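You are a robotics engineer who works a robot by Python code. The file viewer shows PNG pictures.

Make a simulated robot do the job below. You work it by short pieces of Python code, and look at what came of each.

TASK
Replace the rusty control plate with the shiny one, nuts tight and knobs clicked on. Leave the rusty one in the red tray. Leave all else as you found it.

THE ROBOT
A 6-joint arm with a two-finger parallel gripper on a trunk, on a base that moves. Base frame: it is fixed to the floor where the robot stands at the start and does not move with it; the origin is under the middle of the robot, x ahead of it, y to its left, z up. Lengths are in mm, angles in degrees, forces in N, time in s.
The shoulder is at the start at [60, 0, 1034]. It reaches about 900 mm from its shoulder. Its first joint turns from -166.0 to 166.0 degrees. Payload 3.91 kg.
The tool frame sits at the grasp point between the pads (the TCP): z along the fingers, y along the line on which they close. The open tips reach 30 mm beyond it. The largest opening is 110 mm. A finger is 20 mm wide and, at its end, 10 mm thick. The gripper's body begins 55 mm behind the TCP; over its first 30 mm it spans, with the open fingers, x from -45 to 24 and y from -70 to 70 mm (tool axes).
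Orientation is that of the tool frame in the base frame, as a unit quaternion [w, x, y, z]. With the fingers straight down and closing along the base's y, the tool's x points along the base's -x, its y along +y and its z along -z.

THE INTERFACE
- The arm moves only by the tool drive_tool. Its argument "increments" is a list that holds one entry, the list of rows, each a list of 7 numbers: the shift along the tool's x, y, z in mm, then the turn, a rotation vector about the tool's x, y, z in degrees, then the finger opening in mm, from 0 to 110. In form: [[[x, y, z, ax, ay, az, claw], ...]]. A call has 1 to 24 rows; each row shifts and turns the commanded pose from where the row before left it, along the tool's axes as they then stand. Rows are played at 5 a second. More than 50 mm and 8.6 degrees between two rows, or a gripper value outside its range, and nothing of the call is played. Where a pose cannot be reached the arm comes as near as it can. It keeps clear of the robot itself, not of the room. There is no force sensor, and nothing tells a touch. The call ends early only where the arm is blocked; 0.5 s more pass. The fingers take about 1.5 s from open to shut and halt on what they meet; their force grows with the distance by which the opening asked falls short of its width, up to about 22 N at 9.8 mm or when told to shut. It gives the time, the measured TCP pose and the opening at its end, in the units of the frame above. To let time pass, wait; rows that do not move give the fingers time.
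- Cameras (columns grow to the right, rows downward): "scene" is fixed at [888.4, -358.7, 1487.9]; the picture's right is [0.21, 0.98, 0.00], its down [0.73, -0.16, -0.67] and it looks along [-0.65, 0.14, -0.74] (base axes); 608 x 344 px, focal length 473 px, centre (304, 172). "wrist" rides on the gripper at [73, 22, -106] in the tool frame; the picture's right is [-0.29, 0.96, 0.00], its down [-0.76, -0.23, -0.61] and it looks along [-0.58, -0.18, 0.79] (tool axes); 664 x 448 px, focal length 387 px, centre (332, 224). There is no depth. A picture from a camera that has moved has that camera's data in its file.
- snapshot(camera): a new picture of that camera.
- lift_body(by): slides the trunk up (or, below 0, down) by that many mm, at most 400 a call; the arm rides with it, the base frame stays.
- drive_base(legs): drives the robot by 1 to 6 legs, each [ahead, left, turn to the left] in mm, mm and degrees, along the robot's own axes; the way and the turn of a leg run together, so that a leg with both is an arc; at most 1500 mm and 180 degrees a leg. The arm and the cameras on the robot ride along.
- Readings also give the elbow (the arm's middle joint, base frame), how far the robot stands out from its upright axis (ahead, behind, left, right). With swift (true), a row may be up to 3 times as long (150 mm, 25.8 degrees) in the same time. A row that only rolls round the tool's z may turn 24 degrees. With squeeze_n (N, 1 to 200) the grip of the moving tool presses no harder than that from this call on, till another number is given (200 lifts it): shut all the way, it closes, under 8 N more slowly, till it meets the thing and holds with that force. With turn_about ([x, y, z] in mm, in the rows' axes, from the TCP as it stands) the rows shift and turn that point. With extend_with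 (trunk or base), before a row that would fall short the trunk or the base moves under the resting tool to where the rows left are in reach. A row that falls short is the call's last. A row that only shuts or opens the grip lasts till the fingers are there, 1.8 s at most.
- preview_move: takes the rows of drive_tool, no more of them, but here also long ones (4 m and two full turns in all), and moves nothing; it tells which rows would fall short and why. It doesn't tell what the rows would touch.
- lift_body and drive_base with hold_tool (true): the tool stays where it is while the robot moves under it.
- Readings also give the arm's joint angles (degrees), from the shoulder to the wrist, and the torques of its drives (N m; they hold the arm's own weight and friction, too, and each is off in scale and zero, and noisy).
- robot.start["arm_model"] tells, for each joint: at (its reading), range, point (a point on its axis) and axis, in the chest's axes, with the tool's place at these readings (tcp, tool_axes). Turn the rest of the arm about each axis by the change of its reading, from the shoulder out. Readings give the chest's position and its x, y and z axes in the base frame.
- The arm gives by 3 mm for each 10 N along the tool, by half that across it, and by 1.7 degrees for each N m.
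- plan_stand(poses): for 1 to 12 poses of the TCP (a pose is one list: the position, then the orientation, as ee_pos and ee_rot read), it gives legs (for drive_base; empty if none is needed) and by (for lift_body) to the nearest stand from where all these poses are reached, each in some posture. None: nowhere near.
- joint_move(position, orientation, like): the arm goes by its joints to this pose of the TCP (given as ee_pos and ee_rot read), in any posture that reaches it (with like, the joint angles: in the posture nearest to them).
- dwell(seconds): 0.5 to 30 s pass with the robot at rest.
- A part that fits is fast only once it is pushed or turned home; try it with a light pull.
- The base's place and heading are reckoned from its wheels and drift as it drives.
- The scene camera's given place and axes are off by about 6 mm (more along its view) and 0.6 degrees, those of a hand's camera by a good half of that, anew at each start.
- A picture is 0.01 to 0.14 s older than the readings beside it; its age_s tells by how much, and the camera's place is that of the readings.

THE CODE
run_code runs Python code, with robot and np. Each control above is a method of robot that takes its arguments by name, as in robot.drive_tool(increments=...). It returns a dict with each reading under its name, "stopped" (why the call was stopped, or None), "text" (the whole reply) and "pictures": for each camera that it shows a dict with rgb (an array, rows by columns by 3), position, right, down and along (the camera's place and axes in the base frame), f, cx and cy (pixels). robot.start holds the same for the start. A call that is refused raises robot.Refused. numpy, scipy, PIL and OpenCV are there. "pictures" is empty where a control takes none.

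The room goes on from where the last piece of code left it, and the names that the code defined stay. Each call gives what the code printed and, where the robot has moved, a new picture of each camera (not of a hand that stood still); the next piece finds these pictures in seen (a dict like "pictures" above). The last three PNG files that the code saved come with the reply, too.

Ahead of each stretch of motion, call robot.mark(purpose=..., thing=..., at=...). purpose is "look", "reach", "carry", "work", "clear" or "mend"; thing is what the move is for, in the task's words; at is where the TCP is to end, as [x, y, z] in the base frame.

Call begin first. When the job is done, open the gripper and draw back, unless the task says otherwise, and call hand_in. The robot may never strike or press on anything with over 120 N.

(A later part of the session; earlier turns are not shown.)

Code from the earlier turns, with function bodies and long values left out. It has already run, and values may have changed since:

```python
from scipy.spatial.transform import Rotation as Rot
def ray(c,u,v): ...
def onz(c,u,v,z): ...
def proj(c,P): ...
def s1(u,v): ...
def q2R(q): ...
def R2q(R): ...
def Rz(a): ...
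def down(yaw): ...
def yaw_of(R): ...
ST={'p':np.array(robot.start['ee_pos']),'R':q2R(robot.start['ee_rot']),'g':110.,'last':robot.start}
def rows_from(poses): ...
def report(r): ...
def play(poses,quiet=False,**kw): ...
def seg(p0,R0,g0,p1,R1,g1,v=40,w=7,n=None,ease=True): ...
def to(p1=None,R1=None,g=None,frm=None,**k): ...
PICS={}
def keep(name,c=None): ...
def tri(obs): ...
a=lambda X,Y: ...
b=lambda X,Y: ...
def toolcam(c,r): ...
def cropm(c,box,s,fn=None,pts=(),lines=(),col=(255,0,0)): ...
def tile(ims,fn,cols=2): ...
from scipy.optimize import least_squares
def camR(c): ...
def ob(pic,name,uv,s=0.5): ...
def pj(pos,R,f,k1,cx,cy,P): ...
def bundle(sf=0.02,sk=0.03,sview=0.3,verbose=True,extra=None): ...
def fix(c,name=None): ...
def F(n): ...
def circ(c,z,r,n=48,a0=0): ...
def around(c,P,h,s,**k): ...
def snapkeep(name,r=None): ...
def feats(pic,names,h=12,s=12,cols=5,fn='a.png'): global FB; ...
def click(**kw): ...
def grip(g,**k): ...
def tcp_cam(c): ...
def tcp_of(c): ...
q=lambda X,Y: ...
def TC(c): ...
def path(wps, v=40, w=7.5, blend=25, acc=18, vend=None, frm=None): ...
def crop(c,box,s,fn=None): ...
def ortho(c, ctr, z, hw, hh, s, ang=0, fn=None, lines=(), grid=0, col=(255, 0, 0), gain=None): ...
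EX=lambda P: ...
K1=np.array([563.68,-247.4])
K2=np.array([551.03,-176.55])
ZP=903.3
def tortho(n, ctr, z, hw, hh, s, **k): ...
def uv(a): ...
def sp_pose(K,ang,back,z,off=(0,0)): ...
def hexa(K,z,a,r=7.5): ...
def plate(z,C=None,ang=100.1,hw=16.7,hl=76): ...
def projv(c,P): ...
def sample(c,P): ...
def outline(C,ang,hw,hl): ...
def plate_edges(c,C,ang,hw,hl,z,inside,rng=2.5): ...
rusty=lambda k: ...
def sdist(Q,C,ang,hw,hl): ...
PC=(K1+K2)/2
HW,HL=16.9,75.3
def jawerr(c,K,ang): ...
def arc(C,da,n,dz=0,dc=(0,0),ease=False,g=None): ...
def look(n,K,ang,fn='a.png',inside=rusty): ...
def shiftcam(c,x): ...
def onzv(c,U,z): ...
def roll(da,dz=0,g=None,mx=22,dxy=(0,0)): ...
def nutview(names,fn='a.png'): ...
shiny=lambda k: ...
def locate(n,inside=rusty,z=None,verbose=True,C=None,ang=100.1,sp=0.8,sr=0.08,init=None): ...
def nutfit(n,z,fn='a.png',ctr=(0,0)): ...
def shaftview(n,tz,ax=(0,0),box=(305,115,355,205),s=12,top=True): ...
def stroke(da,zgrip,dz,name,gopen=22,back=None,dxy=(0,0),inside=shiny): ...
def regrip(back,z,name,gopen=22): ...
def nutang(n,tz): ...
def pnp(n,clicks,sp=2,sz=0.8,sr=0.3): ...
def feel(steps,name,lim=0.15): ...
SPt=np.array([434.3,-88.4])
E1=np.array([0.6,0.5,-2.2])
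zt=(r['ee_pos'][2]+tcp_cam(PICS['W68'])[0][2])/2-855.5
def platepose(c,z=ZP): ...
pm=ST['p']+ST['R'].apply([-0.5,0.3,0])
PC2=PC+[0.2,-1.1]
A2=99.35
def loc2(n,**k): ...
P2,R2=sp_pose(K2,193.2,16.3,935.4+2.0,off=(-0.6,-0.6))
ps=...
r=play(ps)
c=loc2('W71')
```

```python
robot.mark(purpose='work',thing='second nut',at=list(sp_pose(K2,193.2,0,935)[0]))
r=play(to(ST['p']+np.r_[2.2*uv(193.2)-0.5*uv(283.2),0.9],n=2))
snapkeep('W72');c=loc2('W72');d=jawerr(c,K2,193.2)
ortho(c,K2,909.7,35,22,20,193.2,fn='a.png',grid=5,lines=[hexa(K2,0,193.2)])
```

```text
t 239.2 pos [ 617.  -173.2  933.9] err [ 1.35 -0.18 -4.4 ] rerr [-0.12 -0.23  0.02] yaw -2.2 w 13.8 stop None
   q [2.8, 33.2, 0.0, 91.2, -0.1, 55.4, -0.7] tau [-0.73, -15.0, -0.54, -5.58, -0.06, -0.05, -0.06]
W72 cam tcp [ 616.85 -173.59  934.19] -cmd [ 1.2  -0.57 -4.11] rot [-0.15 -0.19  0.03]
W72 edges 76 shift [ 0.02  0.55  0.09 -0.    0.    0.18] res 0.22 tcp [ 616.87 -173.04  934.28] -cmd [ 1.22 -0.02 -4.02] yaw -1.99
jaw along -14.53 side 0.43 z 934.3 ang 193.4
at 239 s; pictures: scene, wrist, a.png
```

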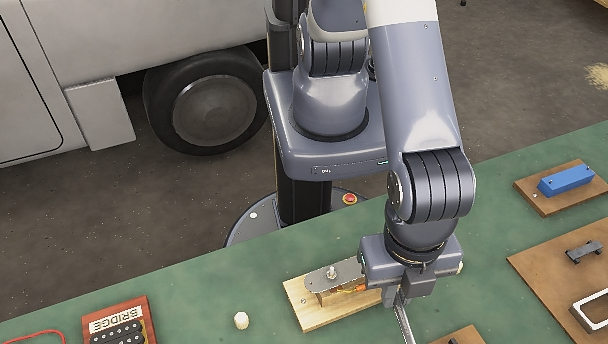

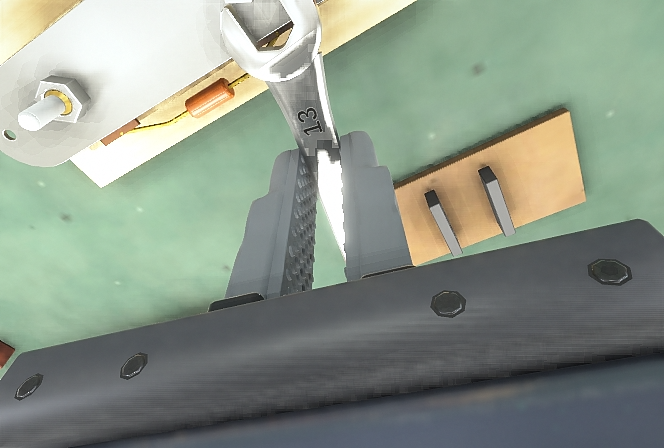

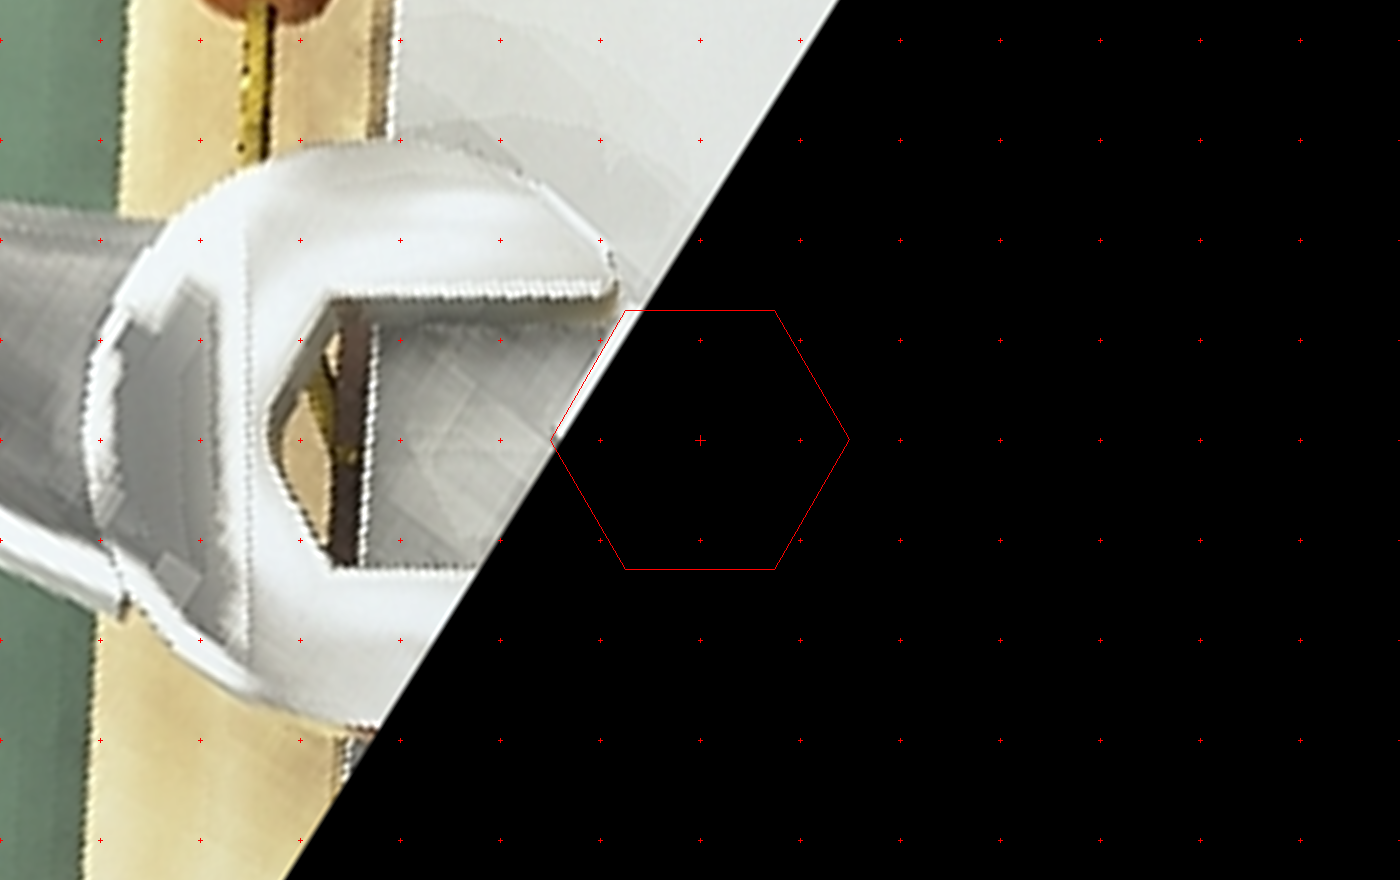

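```python
pm=ST['p']+np.r_[-0.2*uv(283.2),0.5]
r=play([(pm,ST['R'],0)]+to(pm+np.r_[13.5*uv(193.2),0.2],n=6,frm=(pm,ST['R'],0)))
def look(n,K,ang,fn=None,hexang=None):
    snapkeep(n);c=loc2(n);jawerr(c,K,ang)
    return c,ortho(c,K,909.7,22,15,20,ang,fn=fn,lines=[hexa(K,0,ang if hexang is None else hexang)])
c,im=look('W73',K2,193.2,'a.png')
```

```text
t 240.9 pos [ 603.6 -176.6  935.9] err [ 1.14 -0.69 -3.1 ] rerr [-0.12 -0.23  0.02] yaw -2.2 w 13.8 stop None
   q [3.3, 31.5, 0.0, 93.8, -0.1, 54.6, -1.2] tau [-0.69, -14.59, -0.47, -5.56, -0.1, -0.04, -0.06]
W73 cam tcp [ 603.84 -176.46  936.23] -cmd [ 1.39 -0.55 -2.77] rot [-0.11 -0.2  -0.01]
W73 edges 131 shift [-0.19  0.48 -0.12 -0.   -0.    0.07] res 0.27 tcp [ 603.65 -175.98  936.11] -cmd [ 1.19 -0.07 -2.89] yaw -2.13
jaw along -1.01 side 0.15 z 936.1 ang 193.3
at 241 s; pictures: scene, wrist, a.png
```

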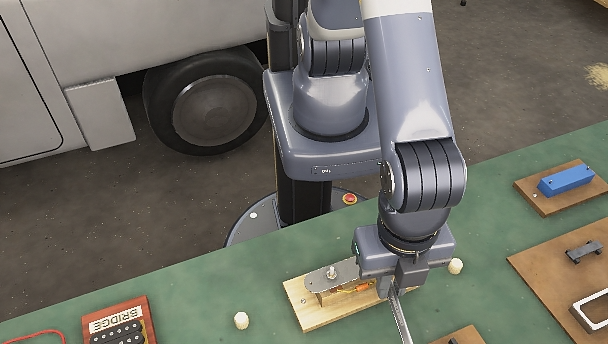

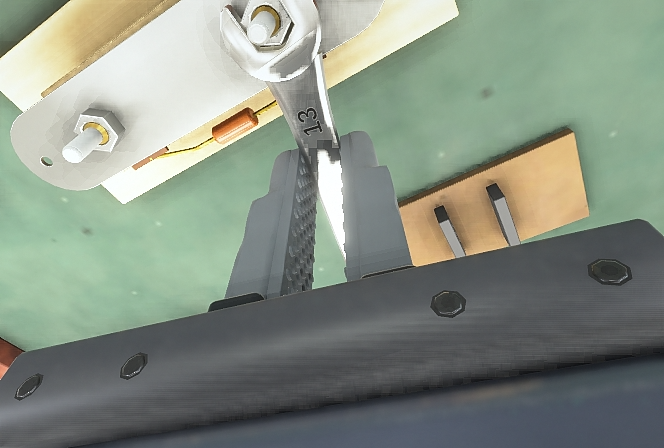

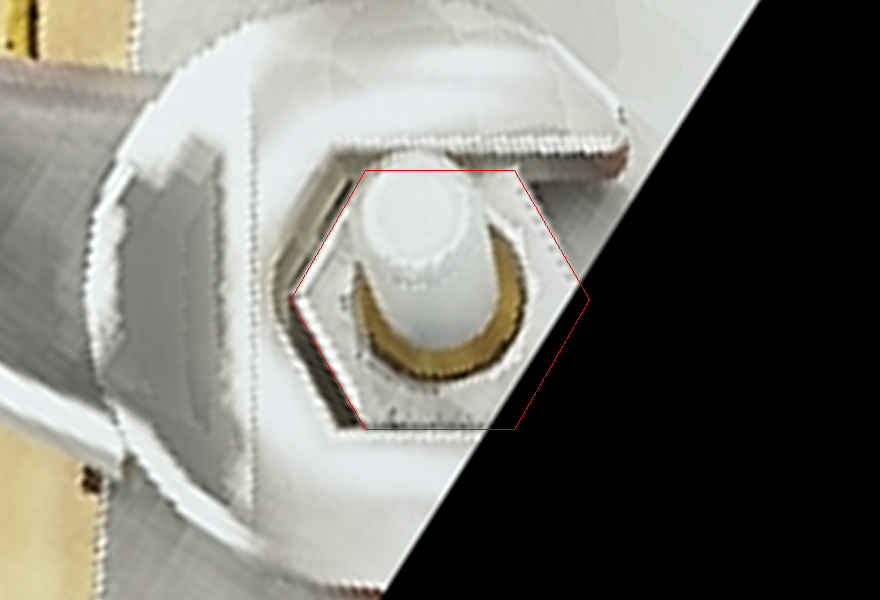

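```python
AM=robot.start['arm_model']
def fk(r):
    q=np.array(r['joint angles']);dq=q-np.array(AM['at']);R=Rot.identity();t=np.zeros(3);P=[];A=[]
    Ch=np.array(r['chest axes']).T;c0=np.array(r['chest position'])
    for i in range(7):
        a=np.array(AM['axis'][i]);p_=np.array(AM['point'][i]);pw=R.apply(p_)+t;aw=R.apply(a);P.append(Ch@pw+c0);A.append(Ch@aw)
        if np.linalg.norm(a)>0:
            Ri=Rot.from_rotvec(aw*dq[i],degrees=True);t=Ri.apply(t-pw)+pw;R=Ri*R
    return np.array(P),np.array(A),Ch@(R.apply(AM['tcp'])+t)+c0
def nut_torque(r,tau0,K):
    P,A,tcp=fk(r);O=np.r_[K,906.5];J=np.array([np.r_[np.cross(A[i],(O-P[i])/1000),A[i]] for i in range(7)])
    sg=np.array([0.4,1.0,1e3,0.6,0.08,0.1,0.04]);dt=np.array(r['joint torques'])-tau0
    W=np.linalg.lstsq(np.r_[J/sg[:,None],np.diag(1/np.array([30,30,10,0.08,0.08,5]))],np.r_[dt/sg,np.zeros(6)],rcond=None)[0]
    return W
tau0=np.array([-0.65,-14.6,-0.47,-5.56,-0.06,-0.04,-0.04])
e=c['tp']-ST['p'];CC=K2-e[:2];ang=193.2;ims=[im]
def tstep(da,K,name,n=2):
    global ang
    r=play(arc(CC,da,n),quiet=True);ang+=da
    W=nut_torque(r,tau0,K);print('ang %.1f'%ang,'wrench',W,'w',r['width'],'tau',r['joint torques'])
    c,im=look(name,K,ang);ims.append(im);return r,W
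for i in range(4):
    r,W=tstep(-5,K2,'WT2_%d'%i)
    if W[5]<-0.55: break
tile(ims[-4:],'a.png')
```

```text
ang 188.2 wrench [ 0.74 -1.95  0.53  0.01 -0.   -0.29] w 13.8 tau [0.47, -15.07, -0.36, -6.0, -0.3, -0.22, 0.14]
WT2_0 cam tcp [ 603.96 -180.82  935.21] -cmd [ 1.65 -0.32 -3.79] rot [-0.11  0.01  0.38]
WT2_0 edges 134 shift [-0.08  0.41  0.43 -0.01 -0.    0.11] res 0.27 tcp [ 603.88 -180.41  935.65] -cmd [ 1.57  0.09 -3.35] yaw -6.72
jaw along -1.32 side 0.41 z 935.6 ang 188.7
ang 183.2 wrench [ 0.62 -2.48  0.24  0.03  0.   -0.4 ] w 13.9 tau [1.12, -14.44, -0.46, -6.13, -0.3, -0.21, 0.22]
WT2_1 cam tcp [ 603.04 -184.44  935.97] -cmd [ 1.28  0.62 -3.03] rot [0.06 0.18 0.5 ]
WT2_1 edges 131 shift [ 0.41  0.19 -0.29 -0.   -0.01  0.16] res 0.22 tcp [ 603.44 -184.25  935.68] -cmd [ 1.68  0.81 -3.32] yaw -11.54
jaw along -1.44 side -0.18 z 935.7 ang 183.9
ang 178.2 wrench [ 0.47 -3.92 -0.22  0.    0.01 -0.47] w 13.9 tau [1.25, -13.81, -0.54, -6.26, -0.65, -0.23, 0.23]
WT2_2 cam tcp [ 603.13 -189.07  935.78] -cmd [ 2.32  0.48 -3.22] rot [0.28 0.24 0.59]
WT2_2 edges 129 shift [-0.54  0.44 -0.31 -0.   -0.01  0.14] res 0.27 tcp [ 602.59 -188.63  935.47] -cmd [ 1.78  0.92 -3.53] yaw -16.48
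jaw along -1.44 side -0.28 z 935.5 ang 178.9
ang 173.2 wrench [ 1.47 -4.29  0.18 -0.05  0.01 -0.55] w 14.0 tau [0.81, -14.8, -0.57, -6.59, -0.74, -0.47, 0.33]
WT2_3 cam tcp [ 601.66 -192.57  935.43] -cmd [ 2.18  1.37 -3.57] rot [0.05 0.11 0.56]
WT2_3 edges 129 shift [-0.2  -0.15  0.1  -0.   -0.    0.12] res 0.26 tcp [ 601.46 -192.73  935.53] -cmd [ 1.98  1.22 -3.47] yaw -21.52
jaw along -1.52 side -0.69 z 935.5 ang 173.9
at 244 s; pictures: scene, wrist, a.png
```

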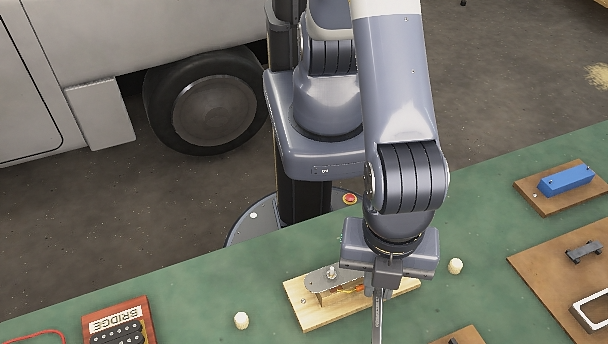

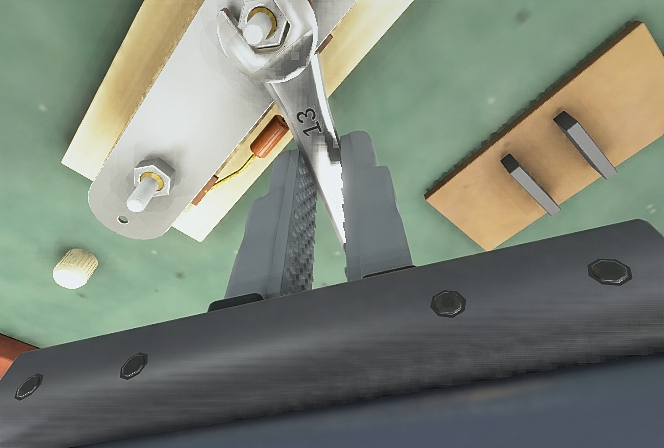

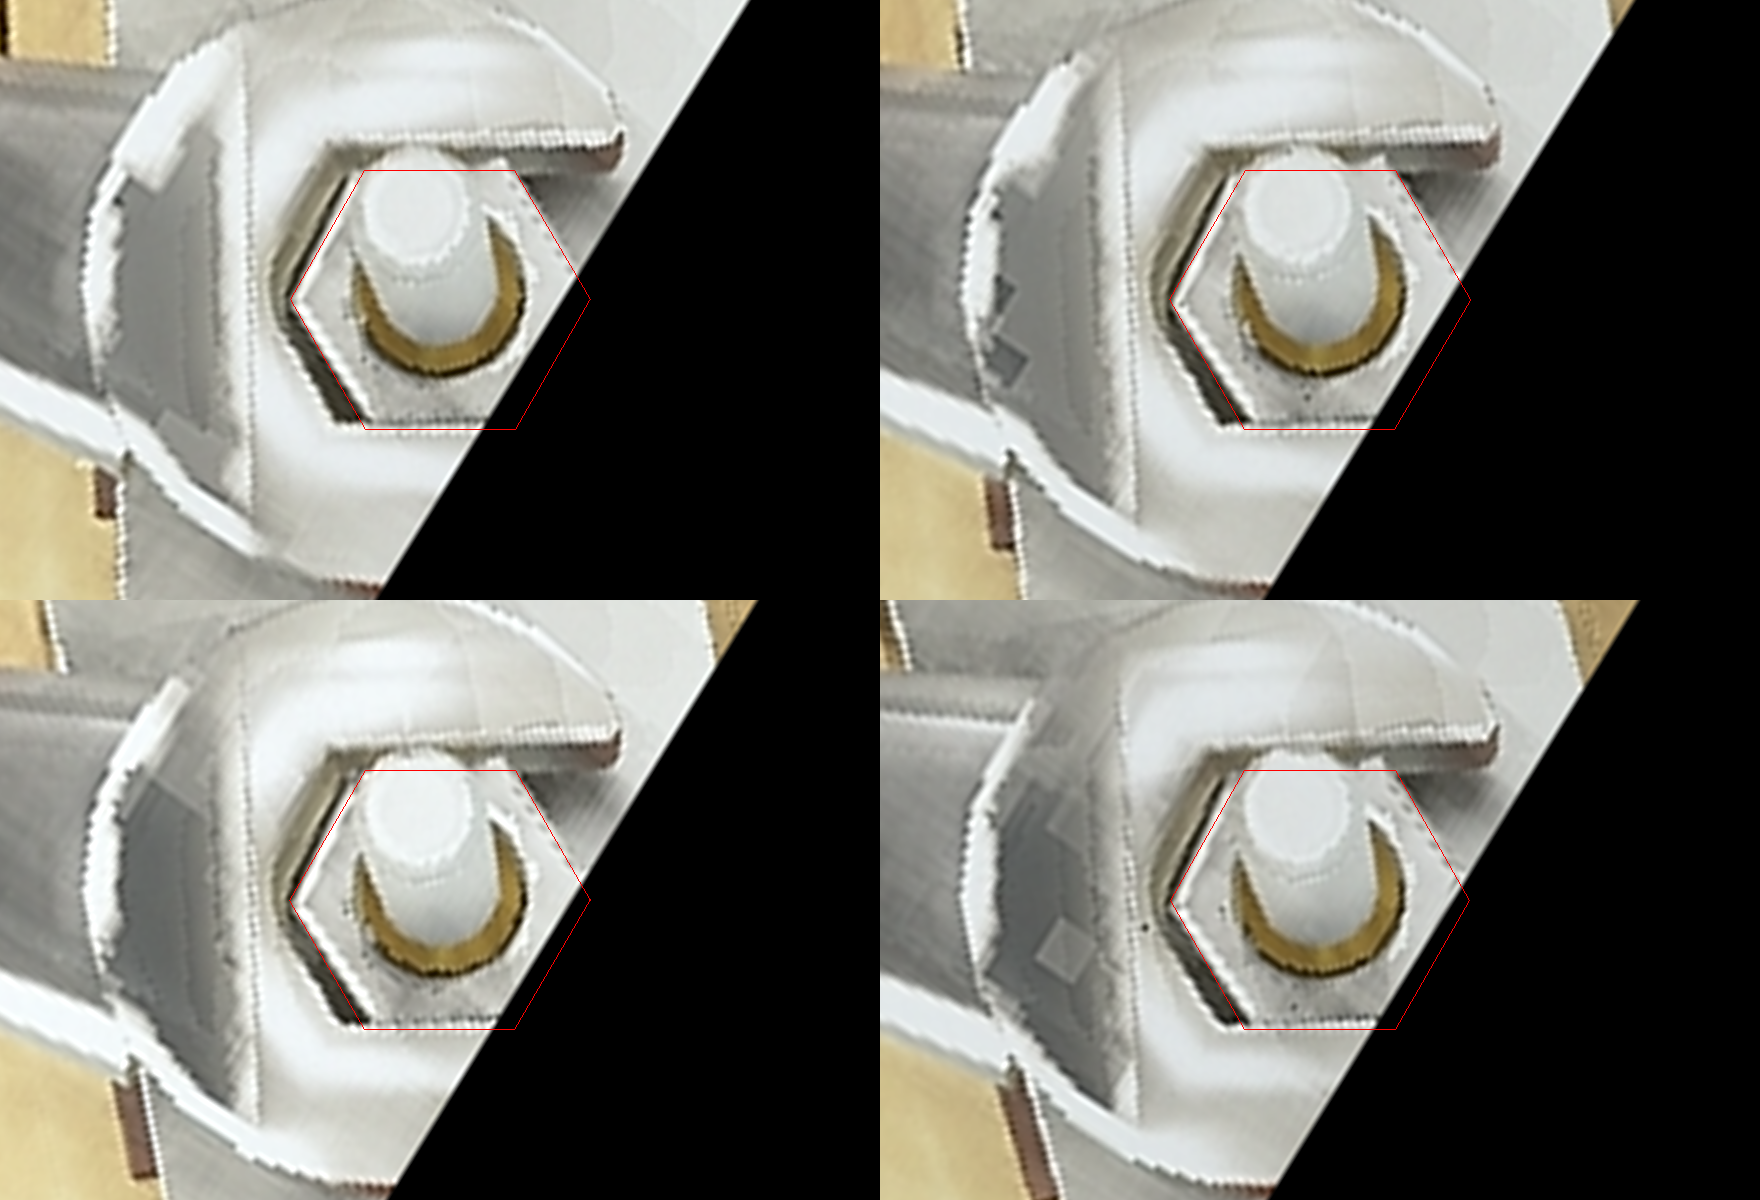

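```python
for i in range(4,8):
    r,W=tstep(-5,K2,'WT2_%d'%i)
    if W[5]<-0.85 or r['width']>14.4: break
tile(ims[-4:],'a.png')
```

```text
ang 168.2 wrench [-0.68 -5.61 -0.03  0.   -0.   -0.66] w 14.0 tau [2.11, -14.78, -0.29, -5.44, -0.93, -0.04, 0.33]
WT2_4 cam tcp [ 599.6  -196.97  935.09] -cmd [ 1.83  1.24 -3.91] rot [0.16 0.14 0.73]
WT2_4 edges 133 shift [ 0.5  -0.02  0.48 -0.    0.    0.15] res 0.30 tcp [ 600.1  -196.99  935.57] -cmd [ 2.33  1.21 -3.43] yaw -26.32
jaw along -1.71 side -0.62 z 935.6 ang 169.1
ang 163.2 wrench [-0.86 -5.67 -0.68 -0.    0.01 -0.69] w 14.1 tau [2.08, -13.69, -0.54, -5.64, -0.95, -0.02, 0.36]
WT2_5 cam tcp [ 599.1  -201.33  935.2 ] -cmd [ 3.41  0.97 -3.8 ] rot [0.11 0.19 0.88]
WT2_5 edges 125 shift [-0.78  0.81  0.51  0.01  0.    0.07] res 0.35 tcp [ 598.32 -200.52  935.71] -cmd [ 2.63  1.78 -3.29] yaw -31.25
jaw along -1.69 side -1.26 z 935.7 ang 164.2
ang 158.2 wrench [-1.73 -6.59 -2.2  -0.   -0.   -0.76] w 13.7 tau [2.57, -13.77, -0.41, -4.66, -1.15, 0.04, 0.38]
WT2_6 cam tcp [ 596.13 -204.89  935.55] -cmd [ 2.87  1.31 -3.45] rot [ 0.24 -0.01  0.83]
WT2_6 edges 120 shift [ 0.01  0.24 -0.03 -0.01 -0.    0.06] res 0.39 tcp [ 596.14 -204.65  935.53] -cmd [ 2.87  1.55 -3.47] yaw -36.30
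jaw along -1.81 side -1.25 z 935.5 ang 159.1
ang 153.2 wrench [-0.84 -6.44 -0.24  0.01  0.01 -0.84] w 13.8 tau [2.68, -13.9, -0.48, -5.8, -0.97, -0.06, 0.5]
WT2_7 cam tcp [ 593.25 -209.05  935.59] -cmd [ 2.73  0.82 -3.41] rot [ 0.2  -0.18  0.79]
WT2_7 edges 105 shift [ 0.42  1.41  0.43 -0.    0.    0.16] res 0.52 tcp [ 593.66 -207.64  936.02] -cmd [ 3.15  2.23 -2.98] yaw -41.25
jaw along -1.56 side -2.01 z 936.0 ang 154.1
at 247 s; pictures: scene, wrist, a.png
```

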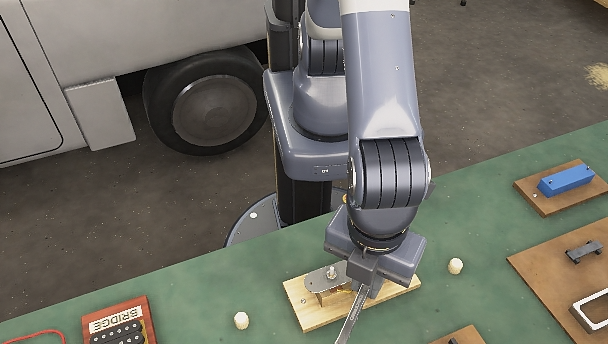

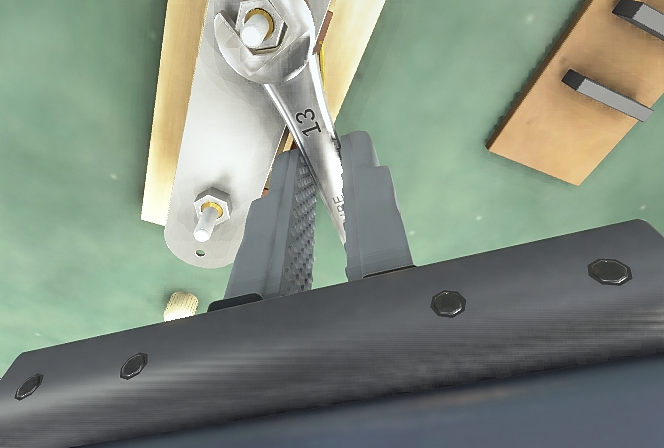

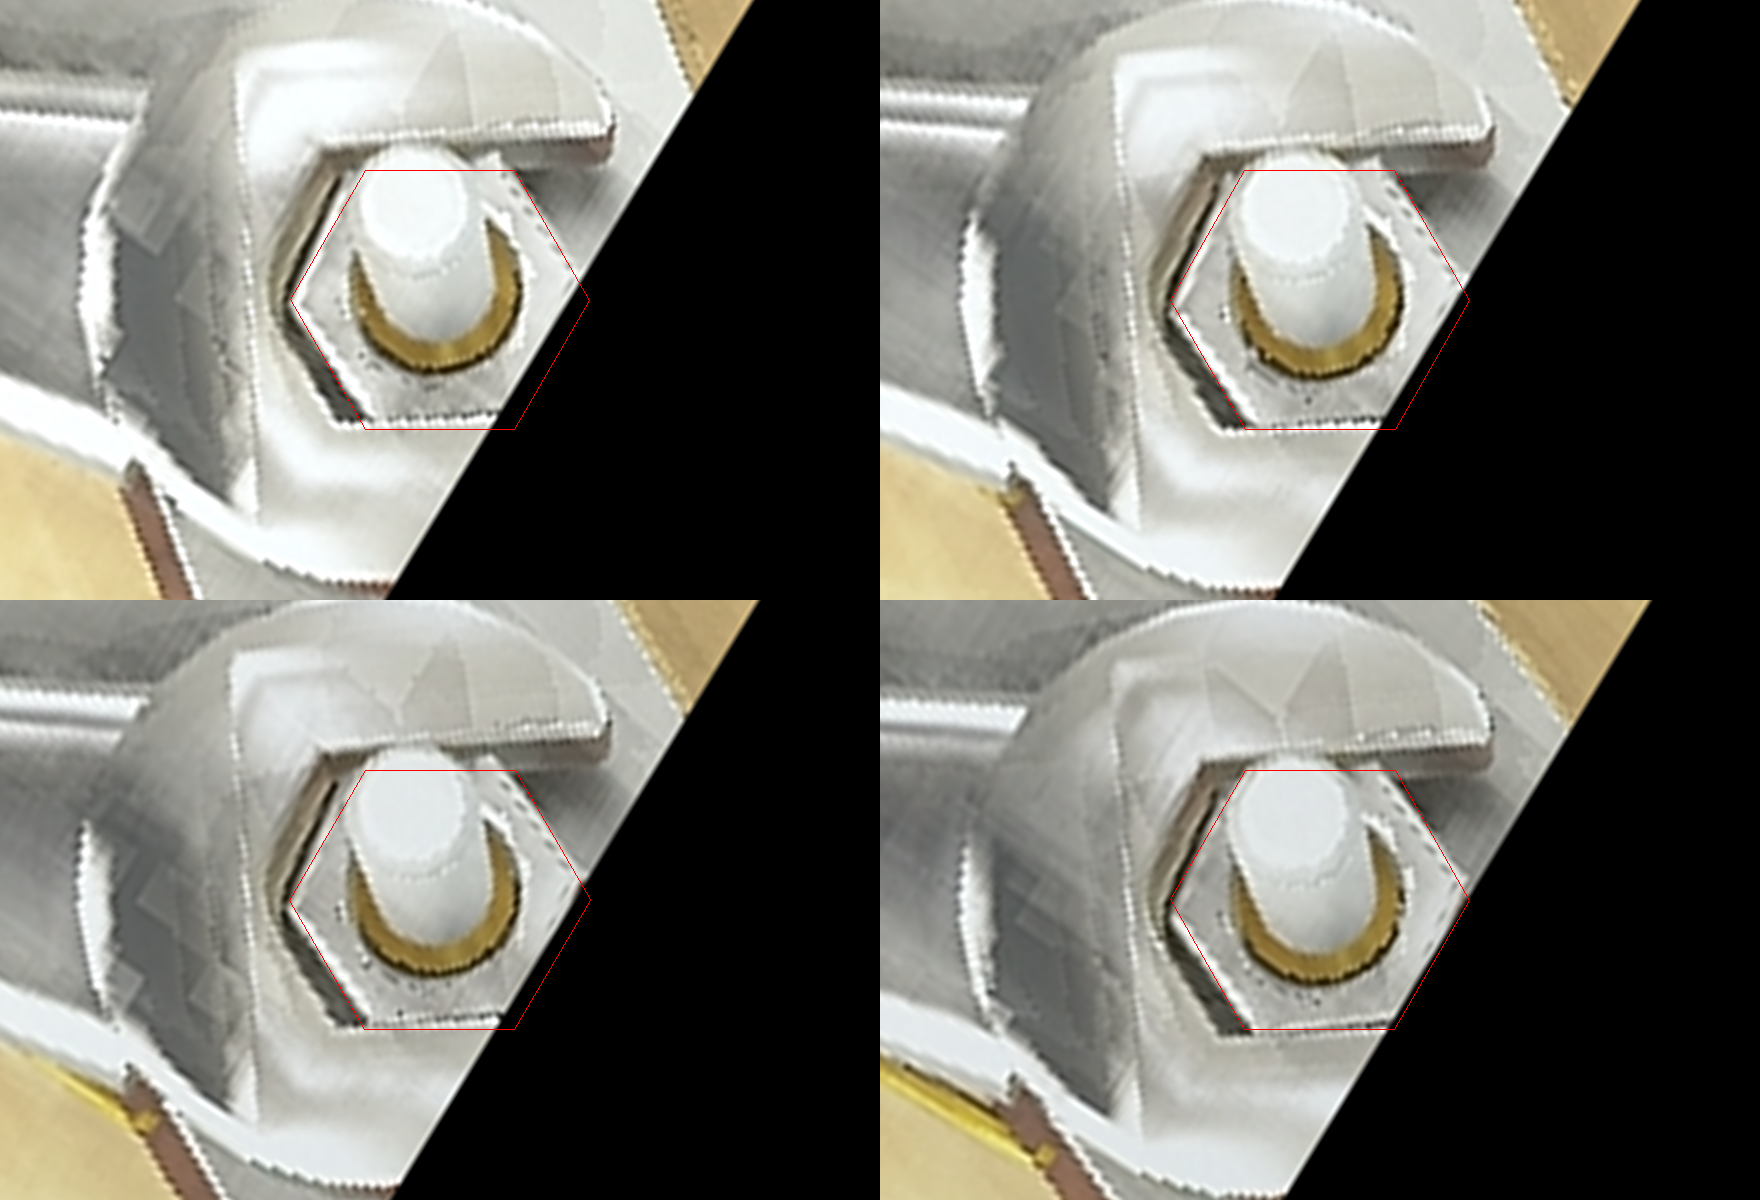

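```python
for n,b,K in(('W20','W18',K1),('W21','W18',K1),('W26','W24',K2),('W25','W24',K2)):
    print(n,nut_torque(PICS[n]['r'],np.array(PICS[b]['r']['joint torques']),K))
r,W=tstep(6,K2,'WT2_r')
tile([ims[-1],tortho('WT2_r',(40,0),25.3,22,15,20,grid=5),tortho('W73',(40,0),25.3,22,15,20,grid=5)],'a.png')
```

```text
W20 [-2.38  1.19  0.18 -0.    0.01  0.  ]
W21 [-1.97  1.14 -0.13  0.03 -0.02  0.  ]
W26 [-2.27  1.77 -1.13 -0.03  0.01  0.12]
W25 [-1.68  0.22 -0.41 -0.04  0.02  0.08]
ang 159.2 wrench [-0.31  0.23  0.28 -0.01  0.    0.11] w 13.6 tau [-0.95, -14.49, -0.32, -5.58, -0.1, 0.06, -0.15]
WT2_r cam tcp [ 594.96 -206.81  935.52] -cmd [ 1.18 -1.38 -3.48] rot [-0.03 -0.04 -0.17]
WT2_r edges 125 shift [ 0.54  0.89 -0.3   0.01 -0.    0.04] res 0.42 tcp [ 595.5  -205.92  935.22] -cmd [ 1.72 -0.49 -3.78] yaw -36.32
jaw along -1.69 side 0.18 z 935.2 ang 159.1
at 248 s; pictures: scene, wrist, a.png
```

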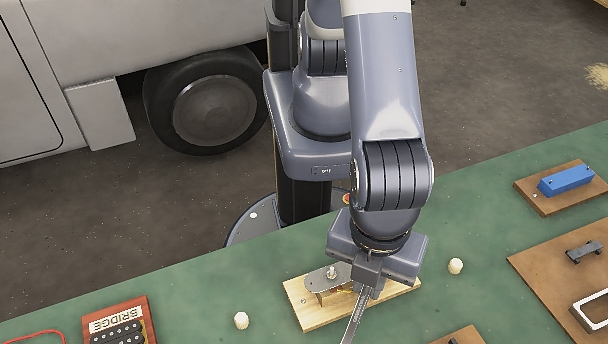

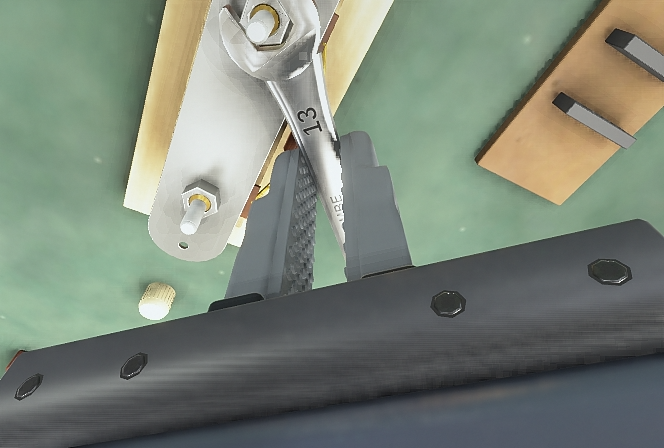

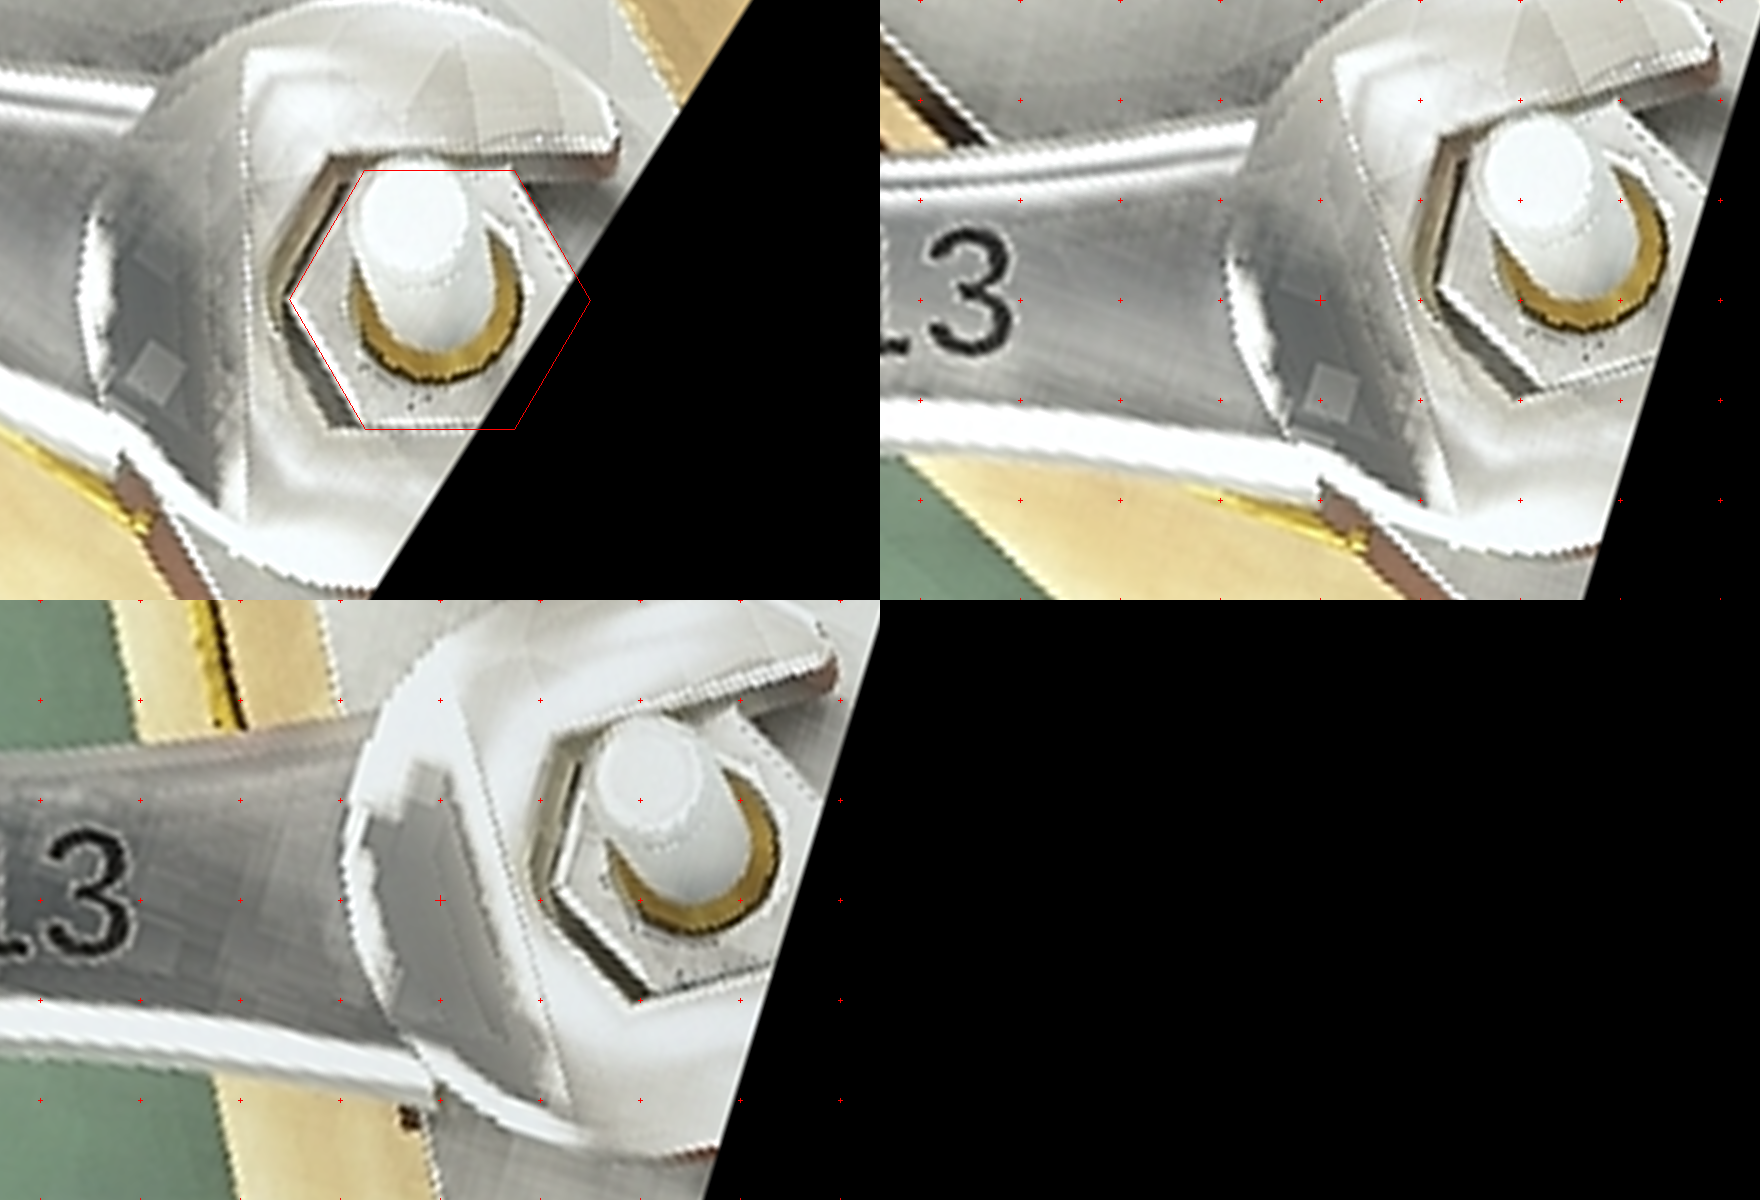

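```python
JAW=np.array([51.9,-2.5,0]);JA=15.9
tile([ortho(loc2(n,verbose=False),K1,909.7,12,12,25,183,lines=[hexa(K1,0,183)]) for n in('W73','WT2_3','WT2_r')],'a.png',3)
for n in('W73','WT2_3','WT2_r'):
    print(n,platepose(F(n)))
```

```text
W73 (array([ 0.38, -1.6 , 99.25]), 132, np.float64(0.11793394042464911))
WT2_3 (array([ 0.36, -0.79, 99.22]), 130, np.float64(0.0919344518534917))
WT2_r (array([-0.27, -2.36, 99.3 ]), 120, np.float64(0.13205217685369952))
at 248 s; pictures: a.png
```

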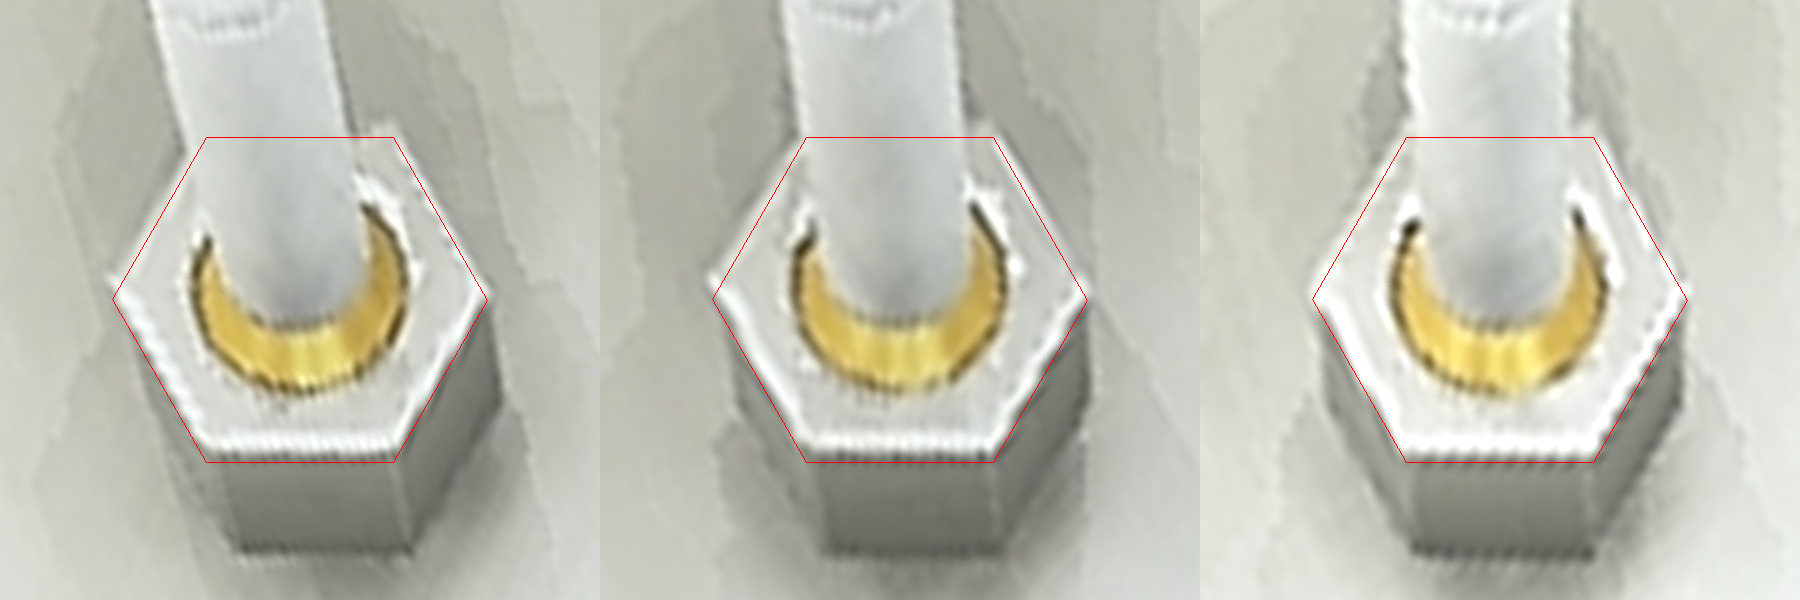

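```python
P1,R1=sp_pose(K1,183,15.6,939.0,off=(-1.4,0.1))
robot.mark(purpose='carry',thing='spanner to the first nut',at=list(P1))
pA=ST['p']-np.r_[28*uv(159.7),-1.0];pB=P1-np.r_[11*uv(183),-1.0]
ps=path([(pA,None,None),(pB,R1,None),(P1,R1,None)],blend=7,v=25,acc=6,vend=4,w=6)
print(len(ps));r=play(ps)
snapkeep('W74');c=loc2('W74');d=jawerr(c,K1,183)
ortho(c,K1,909.7,35,22,20,183,fn='a.png',grid=5,lines=[hexa(K1,0,183)])
```

```text
11
t 250.3 pos [ 631.8 -256.1  936.1] err [ 2.79 -0.47 -2.9 ] rerr [ 0.14  0.21 -0.07] yaw -13.0 w 13.6 stop None
   q [13.1, 36.5, 0.0, 85.4, 0.1, 58.3, -0.4] tau [-0.37, -15.81, -0.9, -5.8, -0.03, 0.03, 0.01]
W74 cam tcp [ 630.85 -256.02  935.8 ] -cmd [ 1.84 -0.39 -3.2 ] rot [ 0.16  0.23 -0.04]
W74 edges 29 shift [ 0.77 -0.27 -0.23 -0.   -0.   -0.  ] res 0.45 tcp [ 631.62 -256.29  935.58] -cmd [ 2.61 -0.66 -3.42] yaw -12.94
jaw along -16.79 side 0.59 z 935.6 ang 183.0
at 250 s; pictures: scene, wrist, a.png
```

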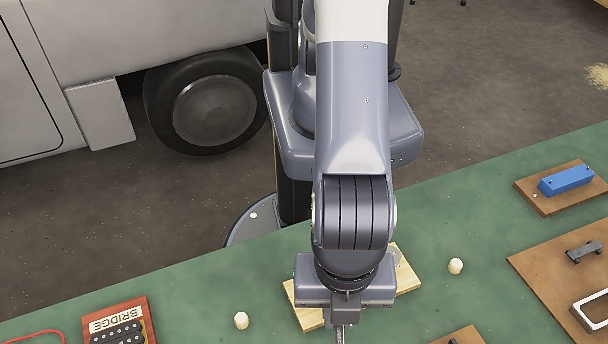

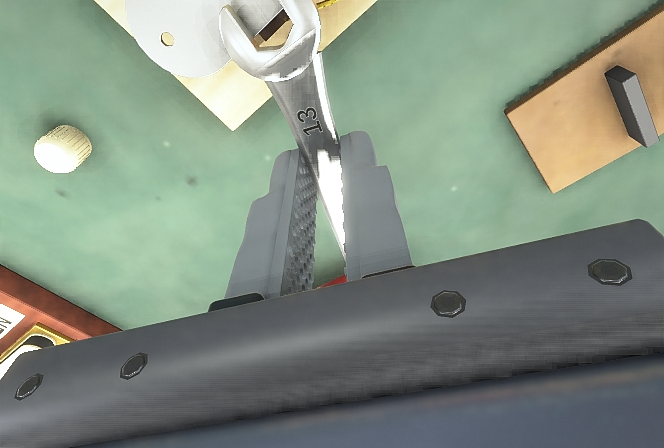

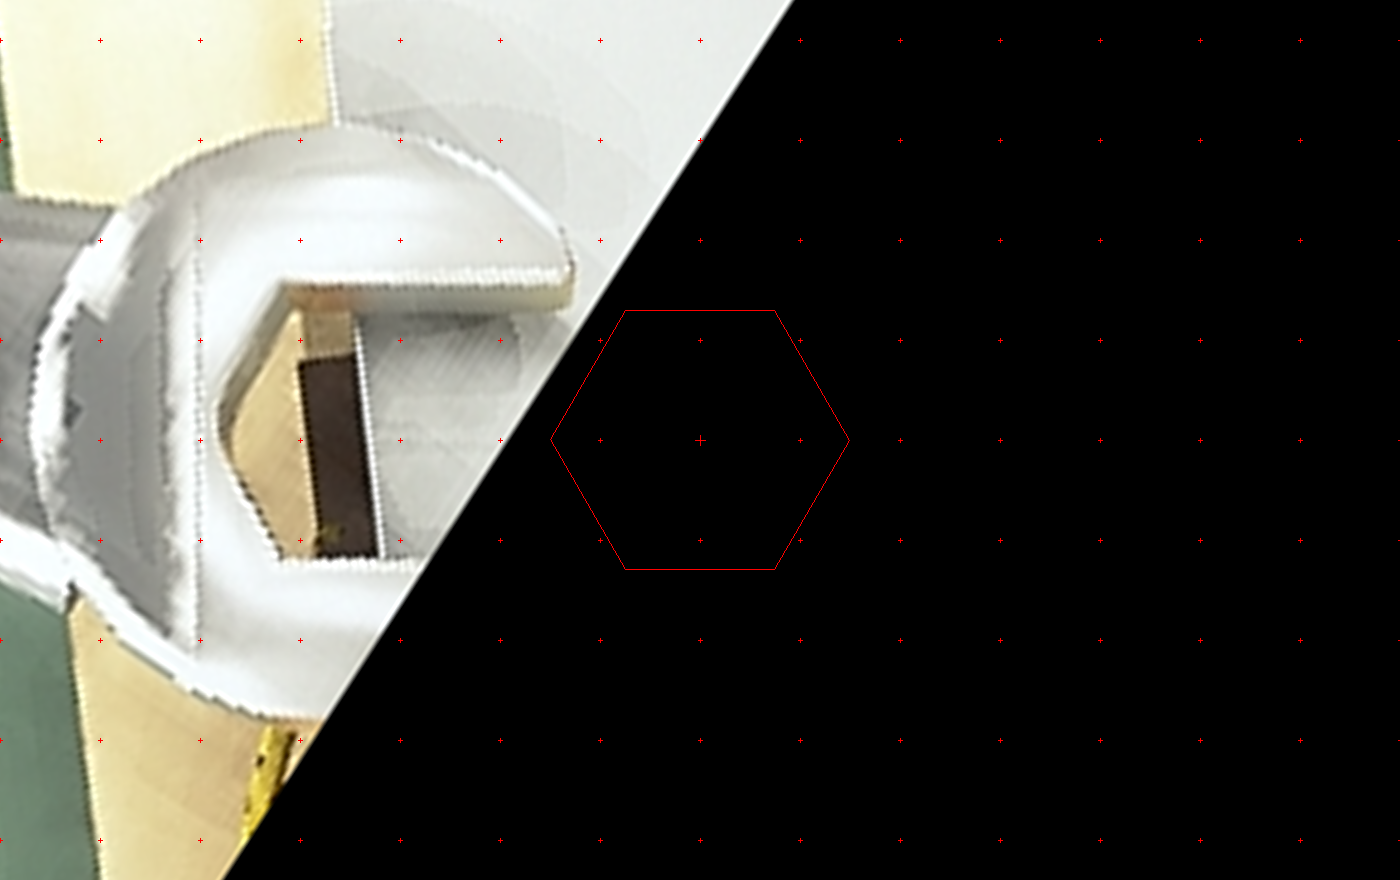

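```python
robot.mark(purpose='work',thing='first nut',at=list(sp_pose(K1,183,0,935.5)[0]))
r=play(to(ST['p']+np.r_[2.6*uv(183)-0.55*uv(273),0],n=2))
snapkeep('W75');c=loc2('W75');d=jawerr(c,K1,183)
ortho(c,K1,909.7,35,22,20,183,fn='a.png',grid=5,lines=[hexa(K1,0,183)])
```

```text
t 251.5 pos [ 629.1 -255.1  935.4] err [ 2.72  0.12 -3.6 ] rerr [ 0.01  0.11 -0.19] yaw -13.1 w 13.6 stop None
   q [13.1, 36.1, 0.0, 86.0, 0.1, 57.9, -0.4] tau [-1.22, -15.48, -0.45, -4.49, 0.1, 0.75, 0.01]
W75 cam tcp [ 628.83 -255.29  935.2 ] -cmd [ 2.45 -0.07 -3.8 ] rot [ 0.01  0.06 -0.02]
W75 edges 29 shift [ 1.   -1.2  -0.43 -0.   -0.01 -0.07] res 0.73 tcp [ 629.83 -256.49  934.77] -cmd [ 3.45 -1.27 -4.23] yaw -12.98
jaw along -15.00 side 0.65 z 934.8 ang 182.9
at 252 s; pictures: scene, wrist, a.png
```

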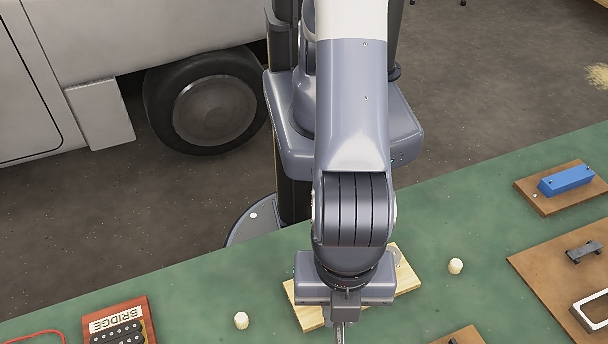

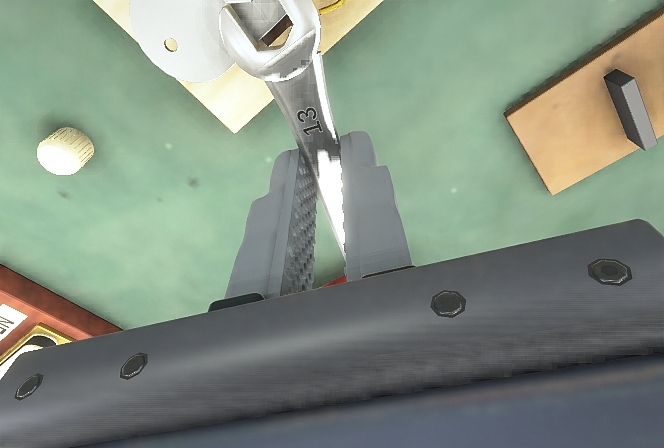

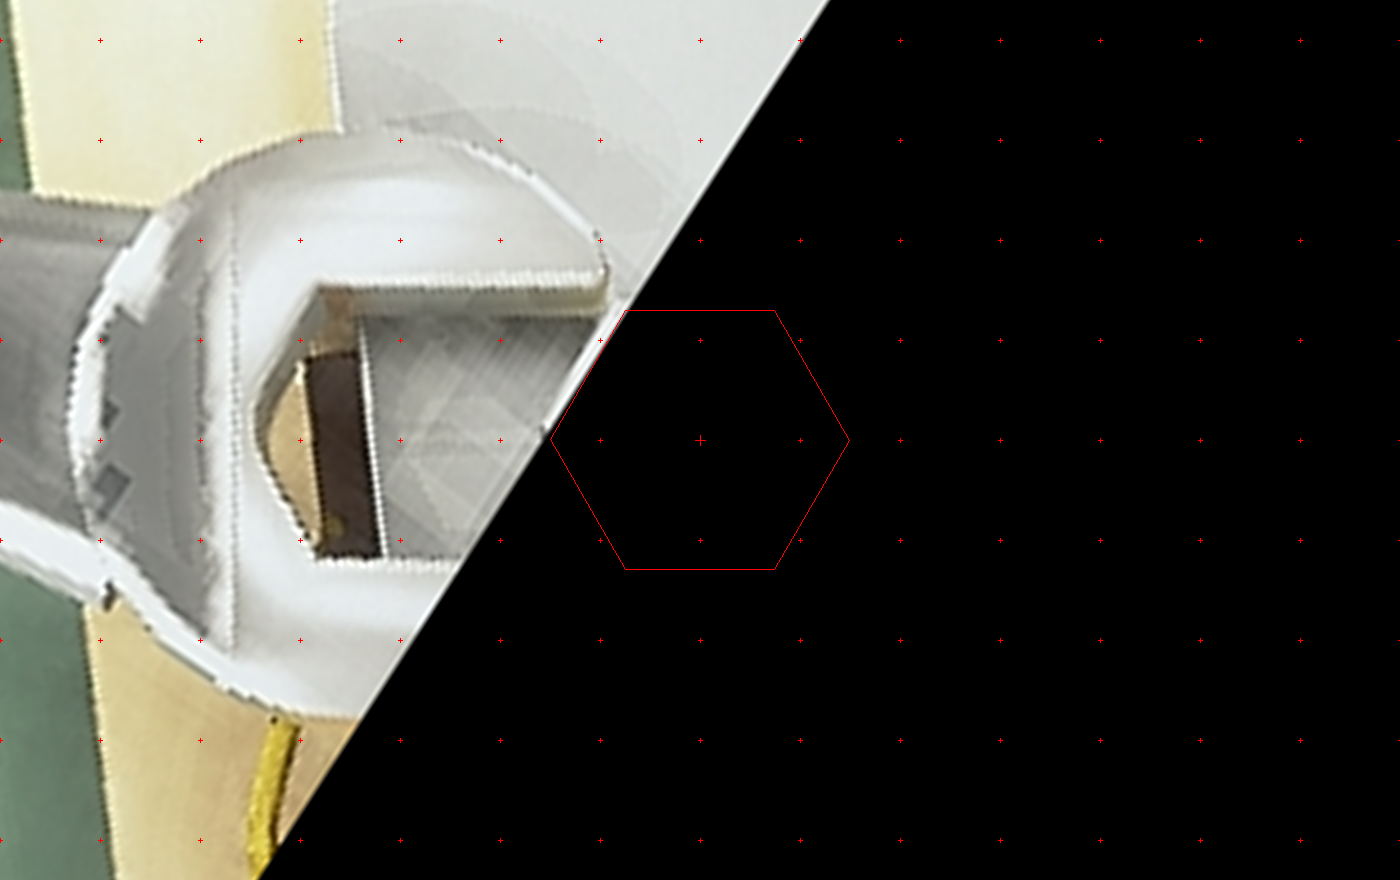

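```python
pm=ST['p']+np.r_[-0.55*uv(273)-0.6*uv(183),0.2]
r=play([(pm,ST['R'],0)]+to(pm+np.r_[13.6*uv(183),0.2],n=6,frm=(pm,ST['R'],0)))
c,im=look('W76',K1,183,'a.png')
```

```text
t 253.2 pos [ 615.6 -256.   935.6] err [ 2.23 -0.65 -3.8 ] rerr [-0.11  0.01  0.27] yaw -12.6 w 13.6 stop None
   q [13.5, 34.4, 0.0, 88.8, -0.2, 56.7, -1.0] tau [-1.82, -15.25, -0.64, -4.85, 0.66, 0.41, 0.18]
W76 cam tcp [ 615.27 -256.98  935.97] -cmd [ 1.9  -1.63 -3.43] rot [-0.13 -0.1   0.29]
W76 edges 48 shift [ 0.42  1.25  1.17 -0.01  0.01  0.35] res 0.65 tcp [ 615.69 -255.73  937.14] -cmd [ 2.32 -0.38 -2.26] yaw -12.26
jaw along -0.78 side -0.21 z 937.1 ang 183.6
at 253 s; pictures: scene, wrist, a.png
```

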